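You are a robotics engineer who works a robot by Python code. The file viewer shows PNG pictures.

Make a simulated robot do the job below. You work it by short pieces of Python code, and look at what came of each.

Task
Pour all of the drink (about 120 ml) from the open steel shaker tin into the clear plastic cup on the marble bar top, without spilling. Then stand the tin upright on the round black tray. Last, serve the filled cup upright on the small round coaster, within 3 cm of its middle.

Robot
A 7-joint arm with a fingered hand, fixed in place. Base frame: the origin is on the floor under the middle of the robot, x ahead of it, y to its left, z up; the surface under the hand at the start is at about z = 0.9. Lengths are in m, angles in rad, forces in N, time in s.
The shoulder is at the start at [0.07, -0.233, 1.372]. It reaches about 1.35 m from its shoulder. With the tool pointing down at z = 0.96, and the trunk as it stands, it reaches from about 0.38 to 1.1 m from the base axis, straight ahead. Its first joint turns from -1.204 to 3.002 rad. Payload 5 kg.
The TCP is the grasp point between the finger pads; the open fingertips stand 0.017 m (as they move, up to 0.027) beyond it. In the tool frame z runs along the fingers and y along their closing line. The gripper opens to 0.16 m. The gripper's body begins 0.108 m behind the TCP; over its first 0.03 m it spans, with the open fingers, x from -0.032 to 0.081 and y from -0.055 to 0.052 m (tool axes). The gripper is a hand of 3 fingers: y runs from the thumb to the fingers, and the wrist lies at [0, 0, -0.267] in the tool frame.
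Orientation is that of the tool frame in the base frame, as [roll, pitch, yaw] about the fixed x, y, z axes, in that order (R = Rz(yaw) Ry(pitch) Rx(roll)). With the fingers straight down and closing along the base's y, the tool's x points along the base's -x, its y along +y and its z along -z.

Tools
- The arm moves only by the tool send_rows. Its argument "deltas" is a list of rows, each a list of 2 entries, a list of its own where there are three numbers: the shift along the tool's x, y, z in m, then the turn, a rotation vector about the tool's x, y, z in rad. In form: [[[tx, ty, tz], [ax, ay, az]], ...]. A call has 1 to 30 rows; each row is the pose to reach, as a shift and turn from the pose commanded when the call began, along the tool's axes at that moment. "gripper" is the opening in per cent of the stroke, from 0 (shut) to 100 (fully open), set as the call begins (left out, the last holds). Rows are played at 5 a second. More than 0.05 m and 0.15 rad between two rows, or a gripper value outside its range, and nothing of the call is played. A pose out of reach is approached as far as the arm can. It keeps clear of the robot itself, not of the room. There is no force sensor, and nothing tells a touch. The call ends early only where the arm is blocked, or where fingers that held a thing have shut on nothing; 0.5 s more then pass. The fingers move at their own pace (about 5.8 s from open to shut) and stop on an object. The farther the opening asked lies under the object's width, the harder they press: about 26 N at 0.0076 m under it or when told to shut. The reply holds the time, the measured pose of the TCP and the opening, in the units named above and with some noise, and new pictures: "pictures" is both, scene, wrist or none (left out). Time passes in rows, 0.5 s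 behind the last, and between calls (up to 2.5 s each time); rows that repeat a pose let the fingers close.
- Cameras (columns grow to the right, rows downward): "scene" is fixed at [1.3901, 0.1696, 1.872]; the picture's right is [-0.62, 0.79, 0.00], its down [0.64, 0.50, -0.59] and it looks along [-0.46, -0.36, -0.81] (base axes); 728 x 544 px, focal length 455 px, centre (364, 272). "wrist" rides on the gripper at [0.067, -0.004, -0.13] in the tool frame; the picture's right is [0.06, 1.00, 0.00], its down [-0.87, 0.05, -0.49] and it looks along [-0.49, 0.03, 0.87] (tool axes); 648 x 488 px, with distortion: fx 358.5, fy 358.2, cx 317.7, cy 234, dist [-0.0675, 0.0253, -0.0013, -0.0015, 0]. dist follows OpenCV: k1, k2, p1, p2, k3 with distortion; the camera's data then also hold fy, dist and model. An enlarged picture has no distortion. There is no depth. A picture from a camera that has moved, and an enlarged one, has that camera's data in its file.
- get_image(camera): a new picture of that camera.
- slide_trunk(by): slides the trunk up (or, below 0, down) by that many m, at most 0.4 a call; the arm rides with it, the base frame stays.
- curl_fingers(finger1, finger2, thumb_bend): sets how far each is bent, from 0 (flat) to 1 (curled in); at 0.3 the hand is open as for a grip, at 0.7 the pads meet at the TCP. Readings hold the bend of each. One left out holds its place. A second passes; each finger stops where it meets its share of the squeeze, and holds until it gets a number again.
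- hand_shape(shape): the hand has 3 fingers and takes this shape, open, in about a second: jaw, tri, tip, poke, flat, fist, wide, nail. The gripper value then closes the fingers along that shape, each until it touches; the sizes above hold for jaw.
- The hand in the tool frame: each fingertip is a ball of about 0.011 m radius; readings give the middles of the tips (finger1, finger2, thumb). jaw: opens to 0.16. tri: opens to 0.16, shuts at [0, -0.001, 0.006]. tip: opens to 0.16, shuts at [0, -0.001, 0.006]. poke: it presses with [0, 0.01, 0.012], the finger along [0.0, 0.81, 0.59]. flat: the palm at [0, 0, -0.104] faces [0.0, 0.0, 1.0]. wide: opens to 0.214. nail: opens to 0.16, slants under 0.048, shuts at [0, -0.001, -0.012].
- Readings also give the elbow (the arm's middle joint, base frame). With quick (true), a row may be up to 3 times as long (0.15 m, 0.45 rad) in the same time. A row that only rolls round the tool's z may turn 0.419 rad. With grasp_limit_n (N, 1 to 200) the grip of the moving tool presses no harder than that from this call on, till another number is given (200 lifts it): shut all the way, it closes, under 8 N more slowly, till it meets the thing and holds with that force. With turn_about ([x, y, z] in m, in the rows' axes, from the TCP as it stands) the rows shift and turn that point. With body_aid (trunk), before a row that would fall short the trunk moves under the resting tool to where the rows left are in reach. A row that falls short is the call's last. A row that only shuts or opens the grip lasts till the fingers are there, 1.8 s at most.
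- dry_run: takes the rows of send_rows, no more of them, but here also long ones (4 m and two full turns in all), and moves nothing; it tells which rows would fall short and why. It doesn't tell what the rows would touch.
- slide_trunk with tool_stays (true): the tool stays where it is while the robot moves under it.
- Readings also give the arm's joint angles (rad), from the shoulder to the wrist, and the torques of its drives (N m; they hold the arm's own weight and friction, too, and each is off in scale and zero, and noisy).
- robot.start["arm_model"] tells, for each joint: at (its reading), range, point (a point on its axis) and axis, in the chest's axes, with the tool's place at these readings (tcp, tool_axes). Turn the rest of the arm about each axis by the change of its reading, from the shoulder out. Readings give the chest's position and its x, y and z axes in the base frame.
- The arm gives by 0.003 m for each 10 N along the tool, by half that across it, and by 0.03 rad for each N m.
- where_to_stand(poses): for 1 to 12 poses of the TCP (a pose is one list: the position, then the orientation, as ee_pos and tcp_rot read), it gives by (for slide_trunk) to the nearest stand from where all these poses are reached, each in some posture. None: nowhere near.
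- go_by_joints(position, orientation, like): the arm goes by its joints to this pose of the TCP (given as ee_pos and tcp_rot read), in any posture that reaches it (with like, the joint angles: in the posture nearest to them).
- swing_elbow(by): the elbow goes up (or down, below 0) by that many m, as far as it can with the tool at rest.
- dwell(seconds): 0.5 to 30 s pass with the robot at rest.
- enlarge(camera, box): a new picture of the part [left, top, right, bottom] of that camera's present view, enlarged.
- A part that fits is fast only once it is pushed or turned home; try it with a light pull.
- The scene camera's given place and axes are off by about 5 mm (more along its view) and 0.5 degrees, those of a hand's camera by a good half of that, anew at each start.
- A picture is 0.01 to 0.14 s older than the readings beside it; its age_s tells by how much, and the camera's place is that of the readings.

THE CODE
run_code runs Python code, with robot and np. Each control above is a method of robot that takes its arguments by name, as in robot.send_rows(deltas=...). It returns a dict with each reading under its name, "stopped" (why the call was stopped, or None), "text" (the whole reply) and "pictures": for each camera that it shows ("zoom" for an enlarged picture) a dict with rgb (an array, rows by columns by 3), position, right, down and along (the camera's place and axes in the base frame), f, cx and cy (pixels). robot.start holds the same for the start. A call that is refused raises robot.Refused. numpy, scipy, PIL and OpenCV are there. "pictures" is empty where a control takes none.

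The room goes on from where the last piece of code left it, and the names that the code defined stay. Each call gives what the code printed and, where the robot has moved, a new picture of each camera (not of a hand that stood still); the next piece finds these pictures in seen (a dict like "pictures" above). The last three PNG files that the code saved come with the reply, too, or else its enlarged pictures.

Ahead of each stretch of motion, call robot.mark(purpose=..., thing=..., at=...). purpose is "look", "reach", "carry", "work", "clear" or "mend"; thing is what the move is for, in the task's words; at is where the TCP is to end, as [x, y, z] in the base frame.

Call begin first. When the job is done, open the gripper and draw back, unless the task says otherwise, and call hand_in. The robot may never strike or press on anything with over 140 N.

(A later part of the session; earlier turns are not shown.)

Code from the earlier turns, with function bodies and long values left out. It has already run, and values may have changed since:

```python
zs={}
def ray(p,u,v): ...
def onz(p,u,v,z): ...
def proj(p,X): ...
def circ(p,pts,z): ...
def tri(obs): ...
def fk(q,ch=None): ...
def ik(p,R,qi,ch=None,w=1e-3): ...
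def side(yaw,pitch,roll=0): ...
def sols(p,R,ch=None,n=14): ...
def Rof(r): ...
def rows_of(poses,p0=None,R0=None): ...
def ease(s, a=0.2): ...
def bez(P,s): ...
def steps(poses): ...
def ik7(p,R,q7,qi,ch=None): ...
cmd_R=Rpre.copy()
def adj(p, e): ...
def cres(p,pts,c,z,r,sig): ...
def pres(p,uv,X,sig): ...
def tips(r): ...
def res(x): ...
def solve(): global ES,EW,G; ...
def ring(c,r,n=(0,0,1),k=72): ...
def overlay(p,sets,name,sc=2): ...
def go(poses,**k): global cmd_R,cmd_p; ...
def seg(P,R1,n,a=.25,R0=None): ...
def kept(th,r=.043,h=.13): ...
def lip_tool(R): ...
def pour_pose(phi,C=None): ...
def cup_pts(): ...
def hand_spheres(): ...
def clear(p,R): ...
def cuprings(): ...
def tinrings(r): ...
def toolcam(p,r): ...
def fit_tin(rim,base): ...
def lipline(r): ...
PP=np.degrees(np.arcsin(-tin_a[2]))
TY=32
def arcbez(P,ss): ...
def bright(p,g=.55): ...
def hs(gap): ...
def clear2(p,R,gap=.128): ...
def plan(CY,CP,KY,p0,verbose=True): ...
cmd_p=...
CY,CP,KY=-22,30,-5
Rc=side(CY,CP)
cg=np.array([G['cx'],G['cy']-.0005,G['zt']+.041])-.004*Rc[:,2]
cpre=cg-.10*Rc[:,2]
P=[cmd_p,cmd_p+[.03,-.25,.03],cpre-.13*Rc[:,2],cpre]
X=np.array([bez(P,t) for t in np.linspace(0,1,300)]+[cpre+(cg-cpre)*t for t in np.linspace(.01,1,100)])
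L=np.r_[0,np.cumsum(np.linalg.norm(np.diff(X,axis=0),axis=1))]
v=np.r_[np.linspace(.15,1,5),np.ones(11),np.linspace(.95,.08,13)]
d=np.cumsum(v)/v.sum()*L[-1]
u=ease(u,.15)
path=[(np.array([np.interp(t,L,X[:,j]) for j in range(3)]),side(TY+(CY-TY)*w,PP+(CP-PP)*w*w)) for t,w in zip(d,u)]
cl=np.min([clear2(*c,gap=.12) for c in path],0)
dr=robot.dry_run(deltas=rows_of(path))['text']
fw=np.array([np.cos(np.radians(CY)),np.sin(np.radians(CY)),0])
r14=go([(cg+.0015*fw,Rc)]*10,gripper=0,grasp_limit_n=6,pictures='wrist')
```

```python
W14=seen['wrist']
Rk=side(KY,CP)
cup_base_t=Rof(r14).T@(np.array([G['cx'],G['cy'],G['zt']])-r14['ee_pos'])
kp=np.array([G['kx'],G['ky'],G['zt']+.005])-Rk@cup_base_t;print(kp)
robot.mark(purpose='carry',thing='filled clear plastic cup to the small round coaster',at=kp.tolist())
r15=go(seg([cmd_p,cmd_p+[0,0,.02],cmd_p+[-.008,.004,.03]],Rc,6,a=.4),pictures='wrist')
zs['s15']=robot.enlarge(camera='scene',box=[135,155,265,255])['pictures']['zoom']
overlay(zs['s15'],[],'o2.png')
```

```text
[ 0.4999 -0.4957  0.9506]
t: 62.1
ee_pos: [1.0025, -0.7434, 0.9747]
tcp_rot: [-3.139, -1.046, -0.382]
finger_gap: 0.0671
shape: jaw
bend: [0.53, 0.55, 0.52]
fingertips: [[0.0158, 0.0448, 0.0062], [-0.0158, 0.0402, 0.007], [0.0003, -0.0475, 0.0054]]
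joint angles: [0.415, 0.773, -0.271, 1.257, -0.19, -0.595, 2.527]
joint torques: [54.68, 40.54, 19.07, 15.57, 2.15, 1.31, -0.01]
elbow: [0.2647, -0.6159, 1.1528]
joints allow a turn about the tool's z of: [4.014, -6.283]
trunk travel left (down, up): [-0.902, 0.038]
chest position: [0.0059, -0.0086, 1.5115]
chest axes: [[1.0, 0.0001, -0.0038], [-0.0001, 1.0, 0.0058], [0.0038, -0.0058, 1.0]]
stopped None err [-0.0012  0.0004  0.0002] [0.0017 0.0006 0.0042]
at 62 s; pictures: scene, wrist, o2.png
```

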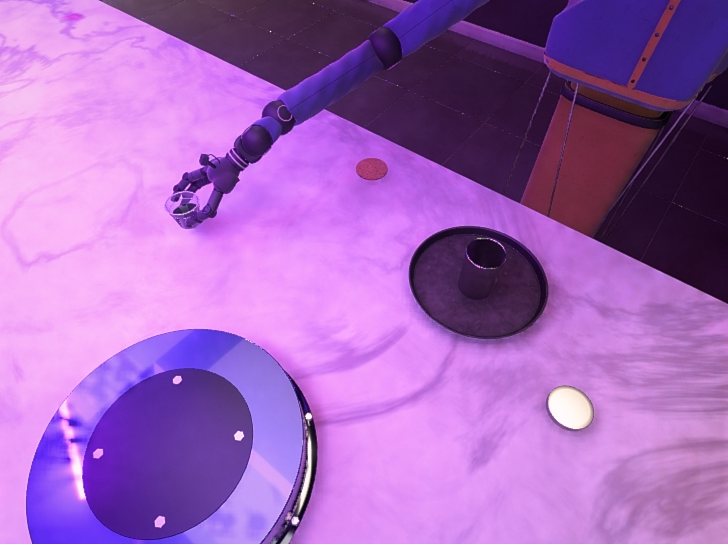

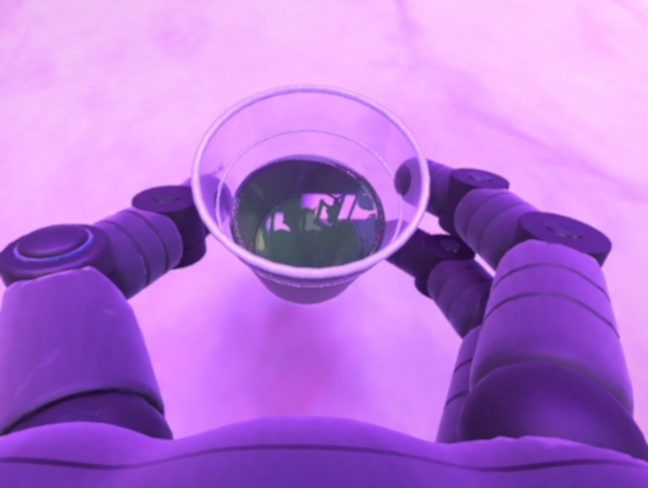

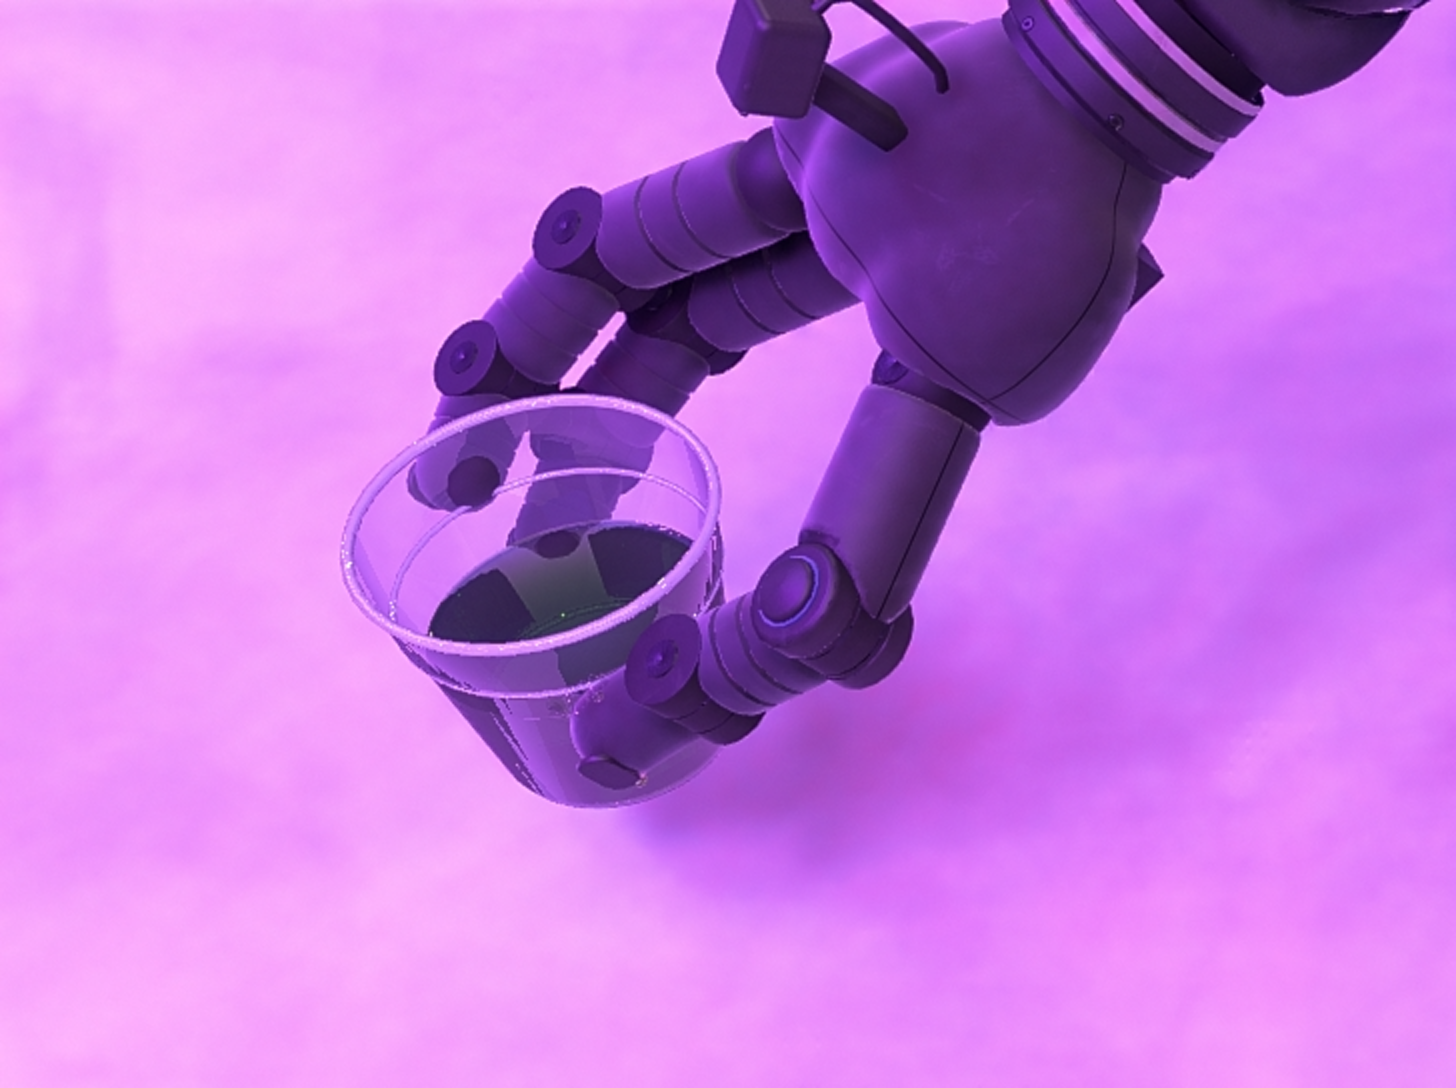

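```python
W15=seen['wrist']
ab=kp+[0,0,.02];n=25;t=np.arange(1,n+1)/n;s=.5*(t*t*(3-2*t))+.5*(10*t**3-15*t**4+6*t**5)
X=arcbez([cmd_p,cmd_p+[-.06,.03,.035],ab+[.03,-.015,.045],ab],s)
path=[(X[i],side(CY+(KY-CY)*s[i],CP)) for i in range(n)]
dr=robot.dry_run(deltas=rows_of(path+[(kp,Rk),(kp-.05*Rk[:,2],Rk),(kp-.10*Rk[:,2]+[0,0,.04],Rk)]))['text'];print(steps(path),dr)
if dr.startswith('every'):
    r16=go(path,pictures='wrist');W16=r16['pictures']['wrist']
    zs['s16']=robot.enlarge(camera='scene',box=[315,105,445,205])['pictures']['zoom']
    cb=np.array(r16['ee_pos'])+Rof(r16)@cup_base_t
    rs=[ring([G['kx'],G['ky'],G['zt']+.005],G['kr']),ring(cb,G['crb']),ring(cb+[0,0,G['ch']],G['crr'])]
    overlay(adj(zs['s16'],ES),rs,'o2.png');overlay(adj(W16,EW),rs,'o3.png')
    Zc=adj(zs['coaster'],ES);print(proj(Zc,[[G['kx']+.04,G['ky']+.03,G['zt']+h] for h in [0,.005]]))
```

```text
(np.float64(0.038370522526078095), 0.020011043328910672) every row is in reach
fingertips at the last pose, as now bent (base frame): [[0.423, -0.533, 1.051], [0.408, -0.527, 1.025], [0.422, -0.441, 1.039]]
t: 67.9
ee_pos: [0.4989, -0.4943, 0.9727]
tcp_rot: [-3.138, -1.046, -0.092]
finger_gap: 0.0671
shape: jaw
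bend: [0.53, 0.55, 0.52]
fingertips: [[0.0158, 0.0448, 0.0062], [-0.0158, 0.0402, 0.007], [0.0003, -0.0475, 0.0054]]
joint angles: [-0.866, 0.763, 0.19, 2.307, 0.12, -0.546, 2.334]
joint torques: [-8.58, 23.46, 15.13, 18.05, 1.97, 1.76, -0.05]
elbow: [-0.2117, -0.6273, 1.225]
joints allow a turn about the tool's z of: [0.698, -5.411]
trunk travel left (down, up): [-0.902, 0.038]
chest position: [0.0006, -0.0078, 1.5116]
chest axes: [[1.0, 0.0, -0.0001], [0.0, 1.0, 0.0052], [0.0001, -0.0052, 1.0]]
stopped None err [-0.001   0.0014  0.0021] [ 0.0019  0.001  -0.0016]
[[361.7411 350.6349]
 [361.8869 342.2538]]
at 68 s; pictures: scene, wrist, o2.png, o3.png
```

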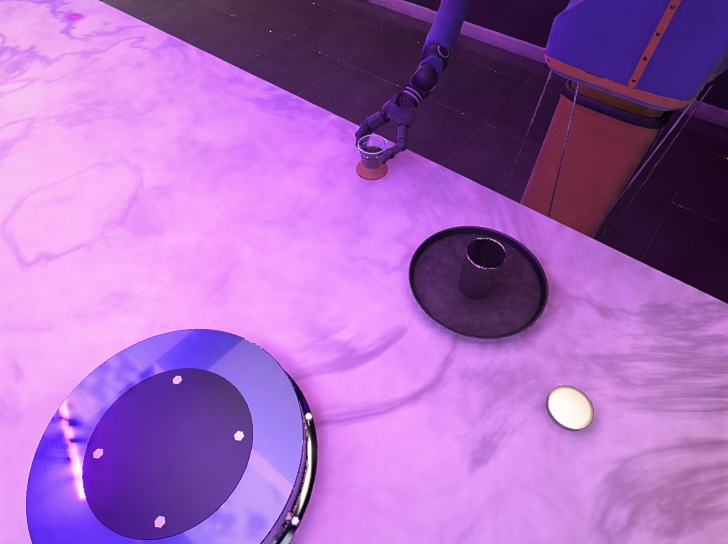

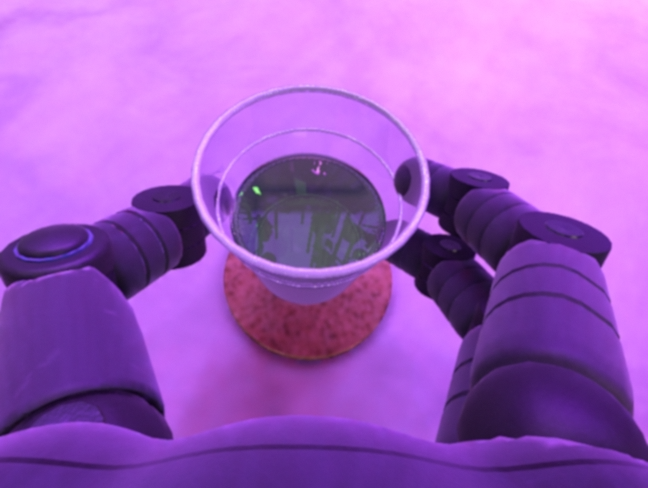

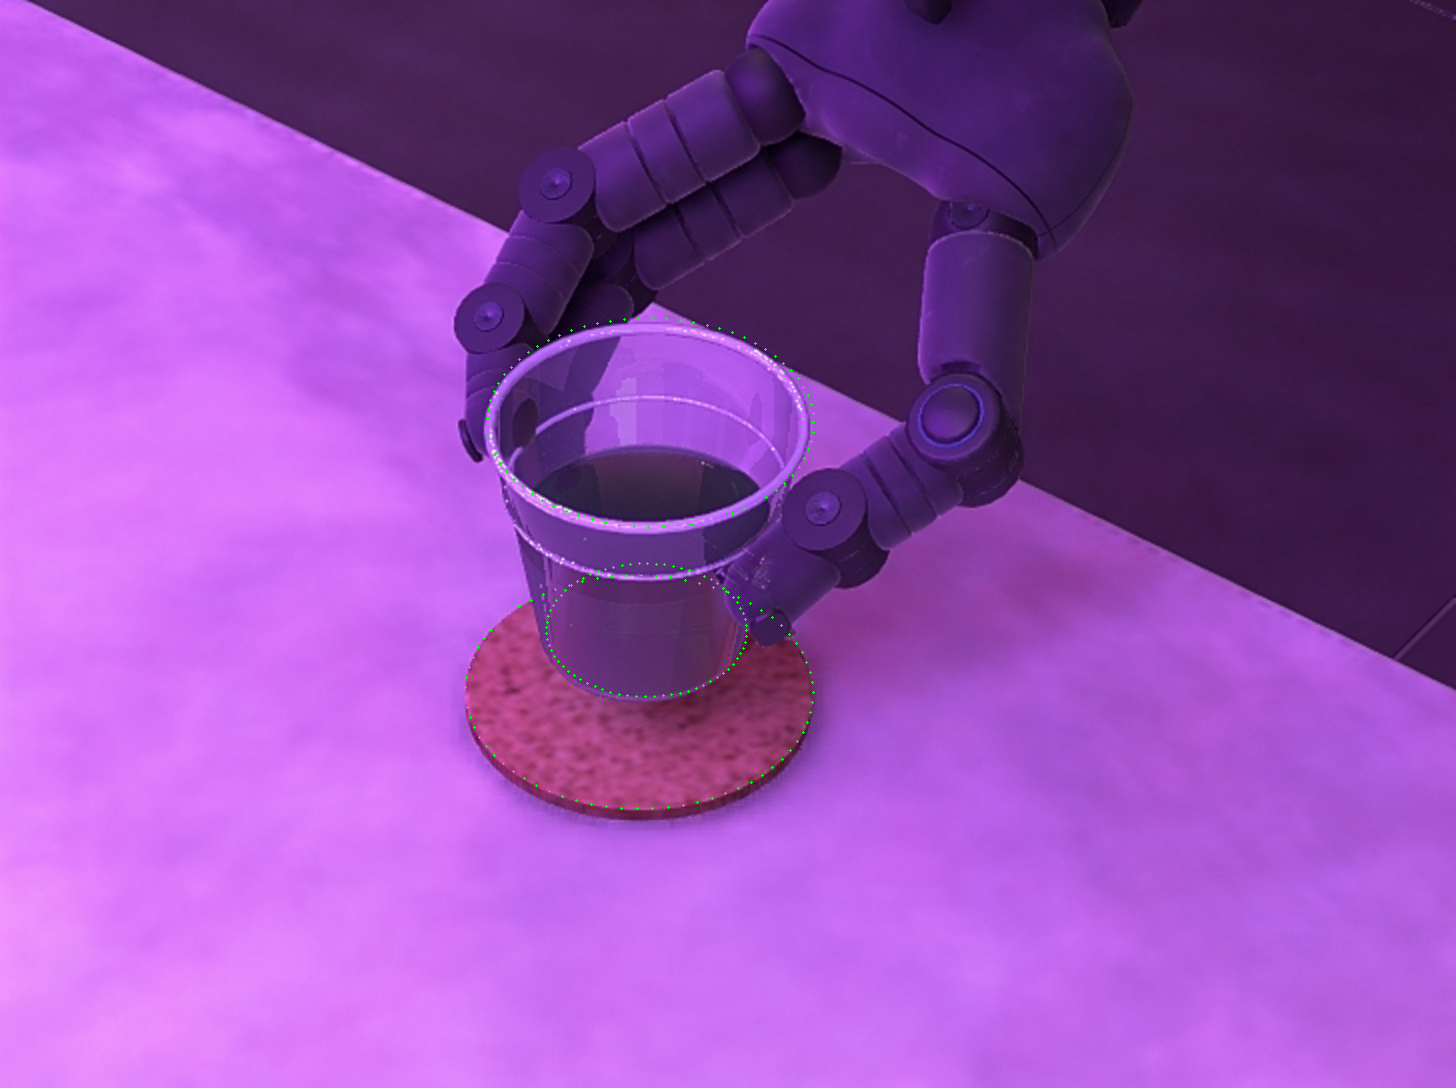

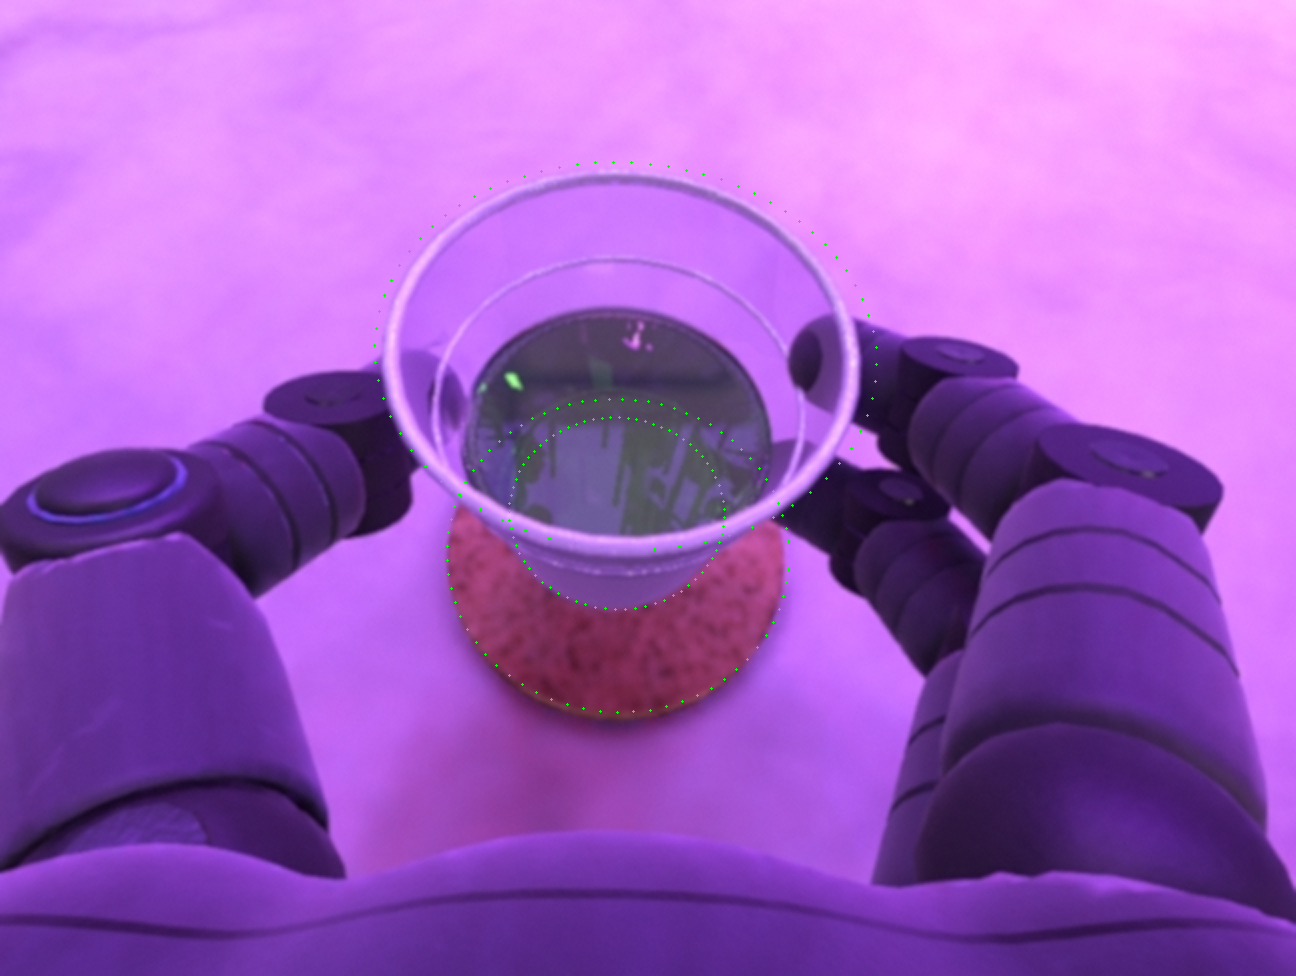

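```python
kq=np.array([kp[0],kp[1]-.0005,.9483])
r17=go([(cmd_p+(kq-cmd_p)*s,Rk) for s in [.12,.36,.6,.8,.93,1]],pictures='wrist')
zs['s17']=robot.enlarge(camera='scene',box=[315,105,445,205])['pictures']['zoom']
kc=np.array([G['kx'],G['ky'],G['zt']+.005])
rs=[ring(kc,G['kr']),ring(kc,G['crb']),ring(kc+[0,0,G['ch']],G['crr'])]
overlay(adj(zs['s17'],ES),rs,'o2.png')
```

```text
t: 69.4
ee_pos: [0.5008, -0.4959, 0.951]
tcp_rot: [-3.14, -1.048, -0.092]
finger_gap: 0.0671
shape: jaw
bend: [0.53, 0.55, 0.52]
fingertips: [[0.0149, 0.0437, 0.0067], [-0.0158, 0.0402, 0.007], [0.0003, -0.0475, 0.0054]]
joint angles: [-0.841, 0.74, 0.161, 2.269, 0.129, -0.517, 2.304]
joint torques: [-12.38, 22.66, 11.89, 15.55, 1.03, 1.03, 0.18]
elbow: [-0.2143, -0.6173, 1.2125]
joints allow a turn about the tool's z of: [0.698, -5.411]
trunk travel left (down, up): [-0.902, 0.038]
chest position: [0.0002, -0.0073, 1.5117]
chest axes: [[1.0, 0.0, 0.0002], [0.0, 1.0, 0.0049], [-0.0002, -0.0049, 1.0]]
stopped None err [0.0009 0.0003 0.0027] [ 0.0007 -0.0009 -0.0034]
at 69 s; pictures: scene, wrist, o2.png
```

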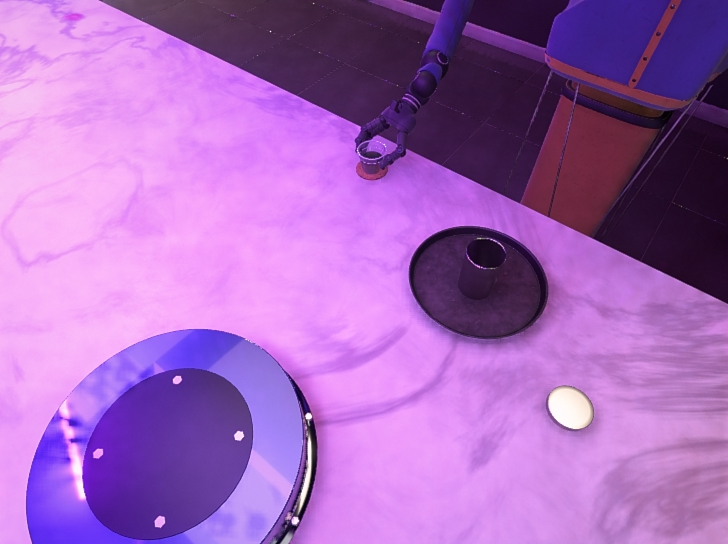

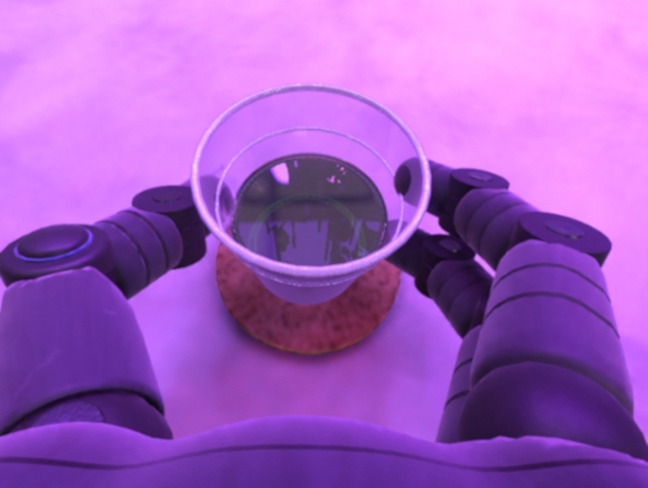

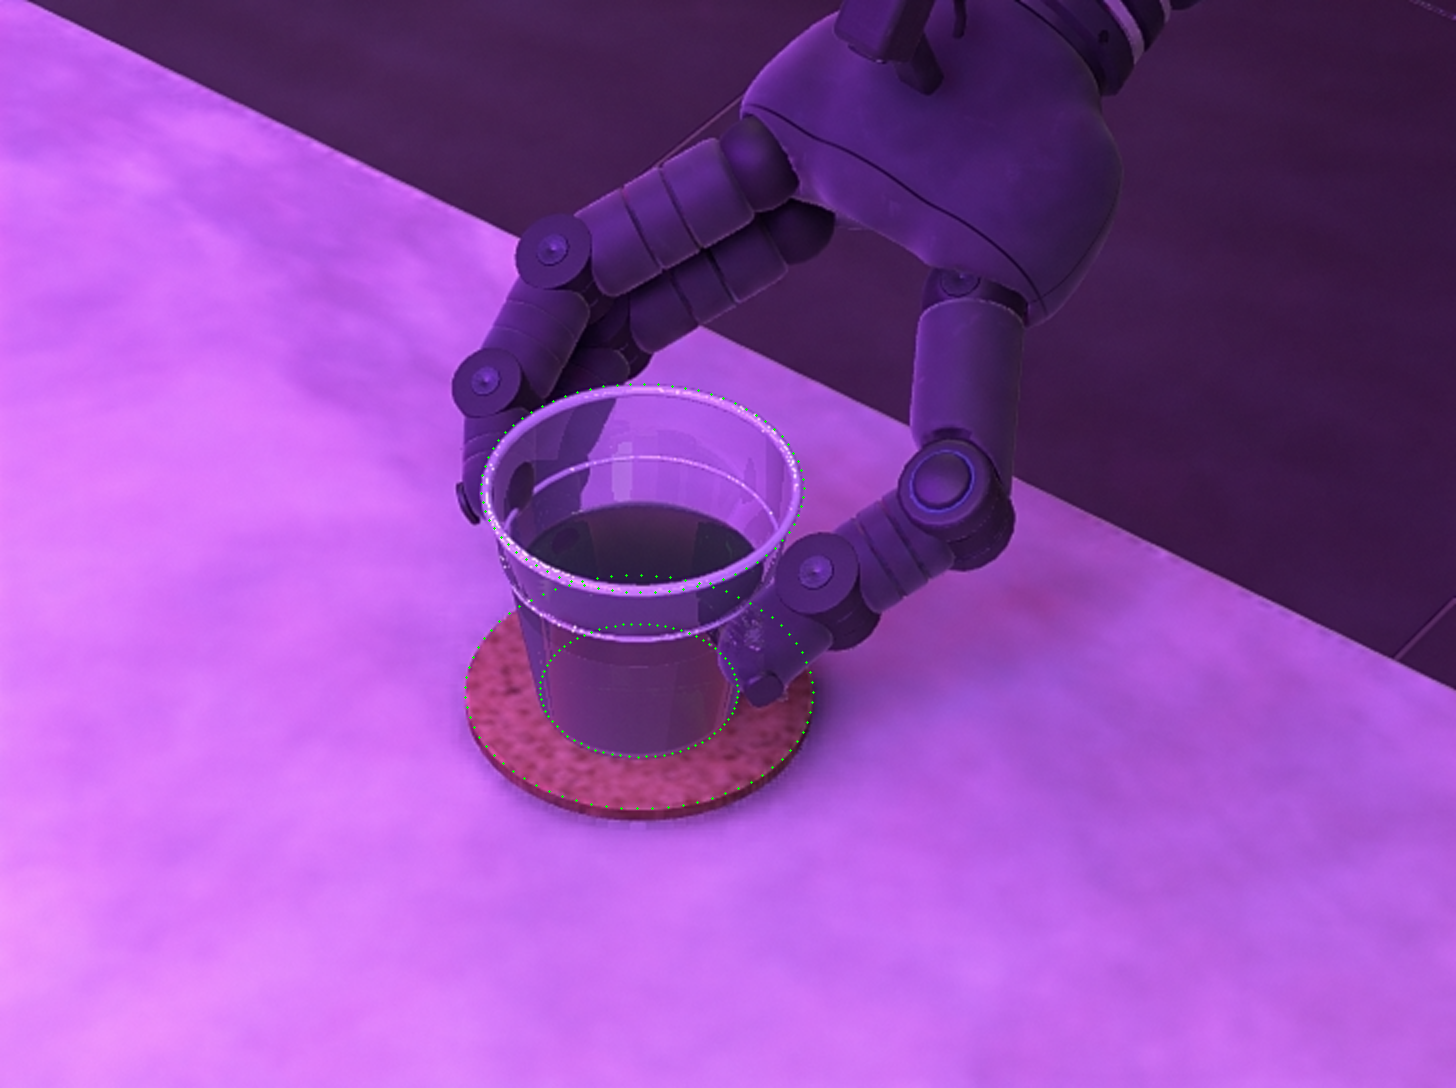

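```python
end=cmd_p-.10*Rk[:,2]+[0,-.01,.06]
path=seg([cmd_p,cmd_p-.07*Rk[:,2]+[0,0,.01],end],side(KY+4,CP-3),9,a=.3)
dr=robot.dry_run(deltas=rows_of(path))['text'];print(dr,steps(path))
robot.mark(purpose='clear',thing='filled clear plastic cup',at=end.tolist())
r18=go([(cmd_p,cmd_R)],gripper=80)
if r18['finger_gap']>.11 and dr.startswith('every'):
    r19=go(path,gripper=100,pictures='wrist')
    for nme,b in [('f1',[322,115,422,195]),('f2',[395,215,565,350]),('f3',[120,170,260,275])]:
        zs[nme]=robot.enlarge(camera='scene',box=b)['pictures']['zoom'];overlay(zs[nme],[],nme+'.png',1)
```

```text
every row is in reach
fingertips at the last pose, as now bent (base frame): [[0.425, -0.542, 1.069], [0.412, -0.538, 1.043], [0.419, -0.451, 1.056]] (np.float64(0.02255960079436192), 0.013850806613386678)
t: 71.5
ee_pos: [0.5006, -0.4952, 0.9498]
tcp_rot: [-3.138, -1.046, -0.091]
finger_gap: 0.1278
shape: jaw
bend: [0.38, 0.38, 0.38]
fingertips: [[0.0151, 0.074, 0.0074], [-0.0151, 0.074, 0.0072], [-0.0002, -0.0756, 0.0056]]
joint angles: [-0.841, 0.74, 0.161, 2.267, 0.127, -0.517, 2.306]
joint torques: [-9.8, 23.55, 12.43, 18.08, 1.51, 1.24, 0.03]
elbow: [-0.2121, -0.6197, 1.211]
joints allow a turn about the tool's z of: [0.698, -5.411]
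trunk travel left (down, up): [-0.902, 0.038]
chest position: [0.0005, -0.0076, 1.5116]
chest axes: [[1.0, 0.0, 0.0], [0.0, 1.0, 0.0051], [0.0, -0.0051, 1.0]]
stopped None err [0.0007 0.001  0.0015] [ 0.0019  0.001  -0.0006]
t: 74.3
ee_pos: [0.415, -0.4978, 1.059]
tcp_rot: [-3.137, -1.096, -0.026]
finger_gap: 0.1595
shape: jaw
bend: [0.3, 0.3, 0.3]
fingertips: [[0.0147, 0.0904, 0.0064], [-0.0151, 0.0906, 0.0064], [-0.0001, -0.092, 0.0048]]
joint angles: [-1.1, 0.565, 0.534, 2.471, -0.141, -0.391, 2.377]
joint torques: [-22.89, 14.64, 12.86, 15.7, 1.8, 1.31, 0.1]
elbow: [-0.3286, -0.5498, 1.2734]
joints allow a turn about the tool's z of: [0.524, -5.236]
trunk travel left (down, up): [-0.902, 0.038]
chest position: [-0.0014, -0.0076, 1.5115]
chest axes: [[1.0, -0.0001, 0.0008], [0.0, 1.0, 0.0048], [-0.0008, -0.0048, 1.0]]
stopped None err [0.0013 0.0008 0.0007] [ 0.0022  0.0035 -0.0045]
at 74 s; pictures: scene, wrist, f1.png, f2.png, f3.png
```

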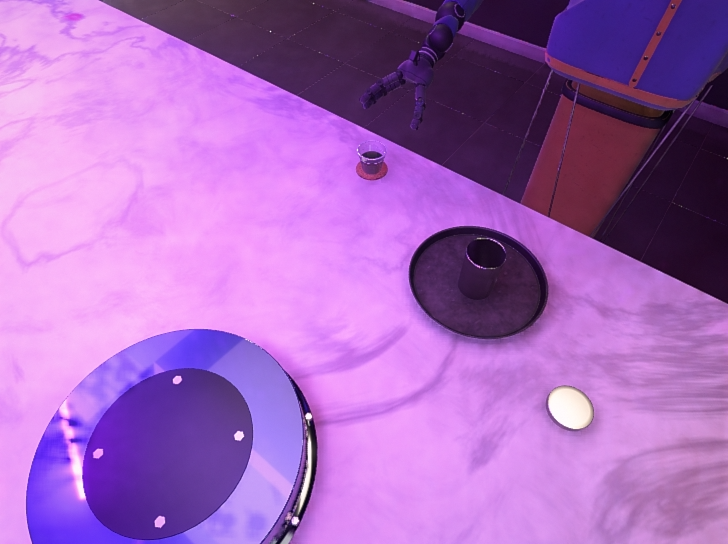

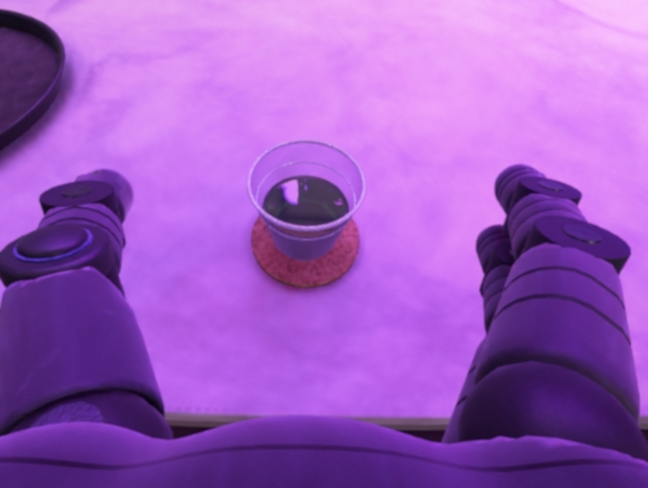

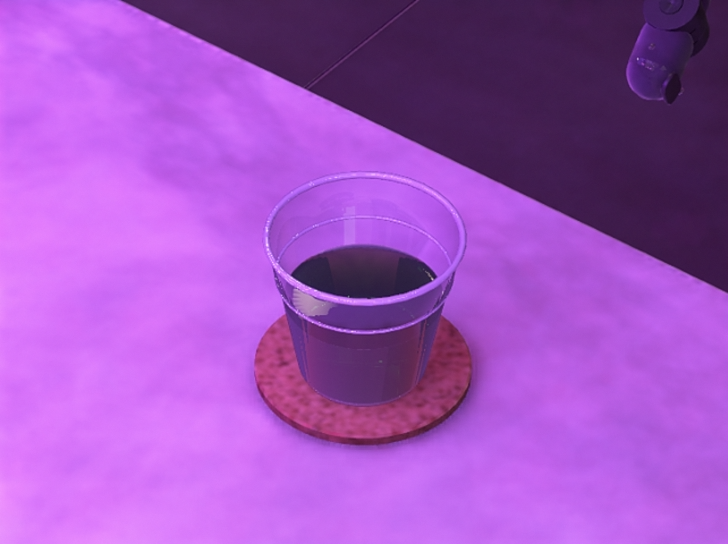

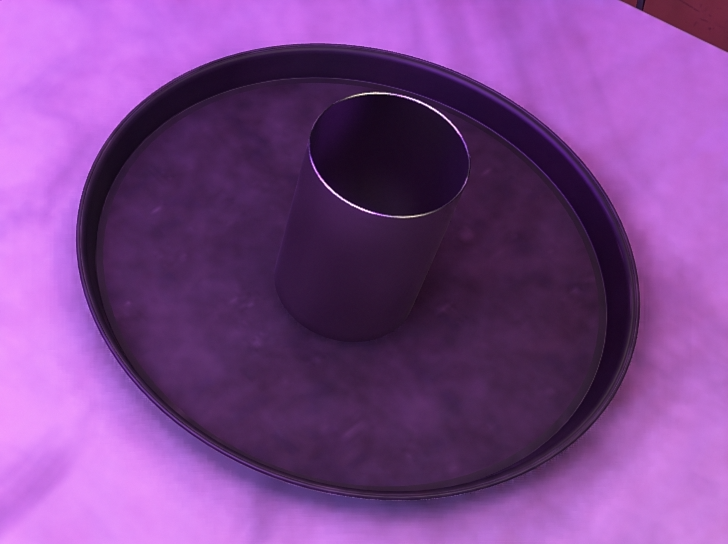

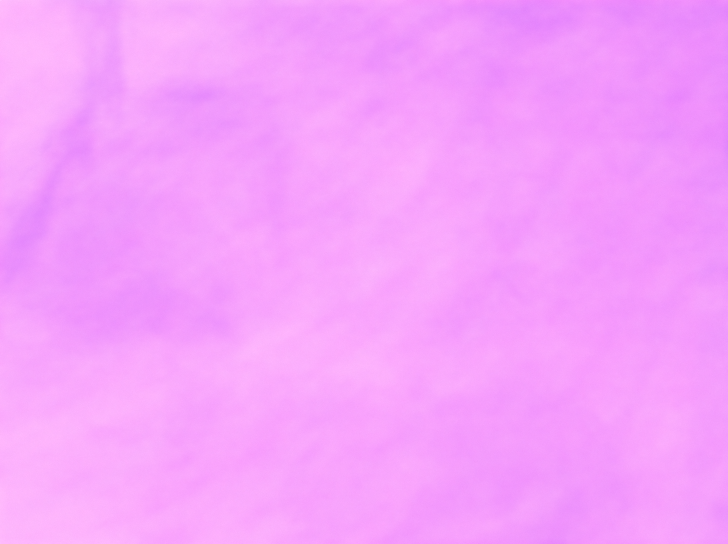

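```python
Z=adj(zs['f1'],ES);z0=G['zt']+.005
c,_=circ(Z,[(266,236),(366,174),(465,237),(365,303),(295,193),(437,193),(295,284),(435,284)],z0+G['ch'])
k,_=circ(Z,[(254,365),(472,366),(363,438),(285,416),(441,417)],z0)
print(c,k,np.linalg.norm(c[:2]-k[:2]))
for h in [.034,.036,.038,.04,.042]:
    rr=np.mean([np.linalg.norm(onz(Z,u,v,z0+h)[:2]-c[:2]) for u,v in [(364,245),(292,273),(436,275)]])
    r0=.0275;print(h,rr.round(4),round(r0+(.0425-r0)*h/G['ch'],4),round(np.pi*(h-.002)/3*(r0*r0+r0*rr+rr*rr)*1e6))
```

```text
[ 0.5022 -0.4952  0.0438] [ 0.5019 -0.4957  0.0501] 0.0005830951894845134
0.034 0.0403 0.0346 117
0.036 0.0385 0.035 118
0.038 0.0369 0.0354 118
0.04 0.0353 0.0358 118
0.042 0.0338 0.0362 118
at 74 s; pictures: none, as the robot has not moved
```

Request:
hand_in()

```text
Handed in.
```

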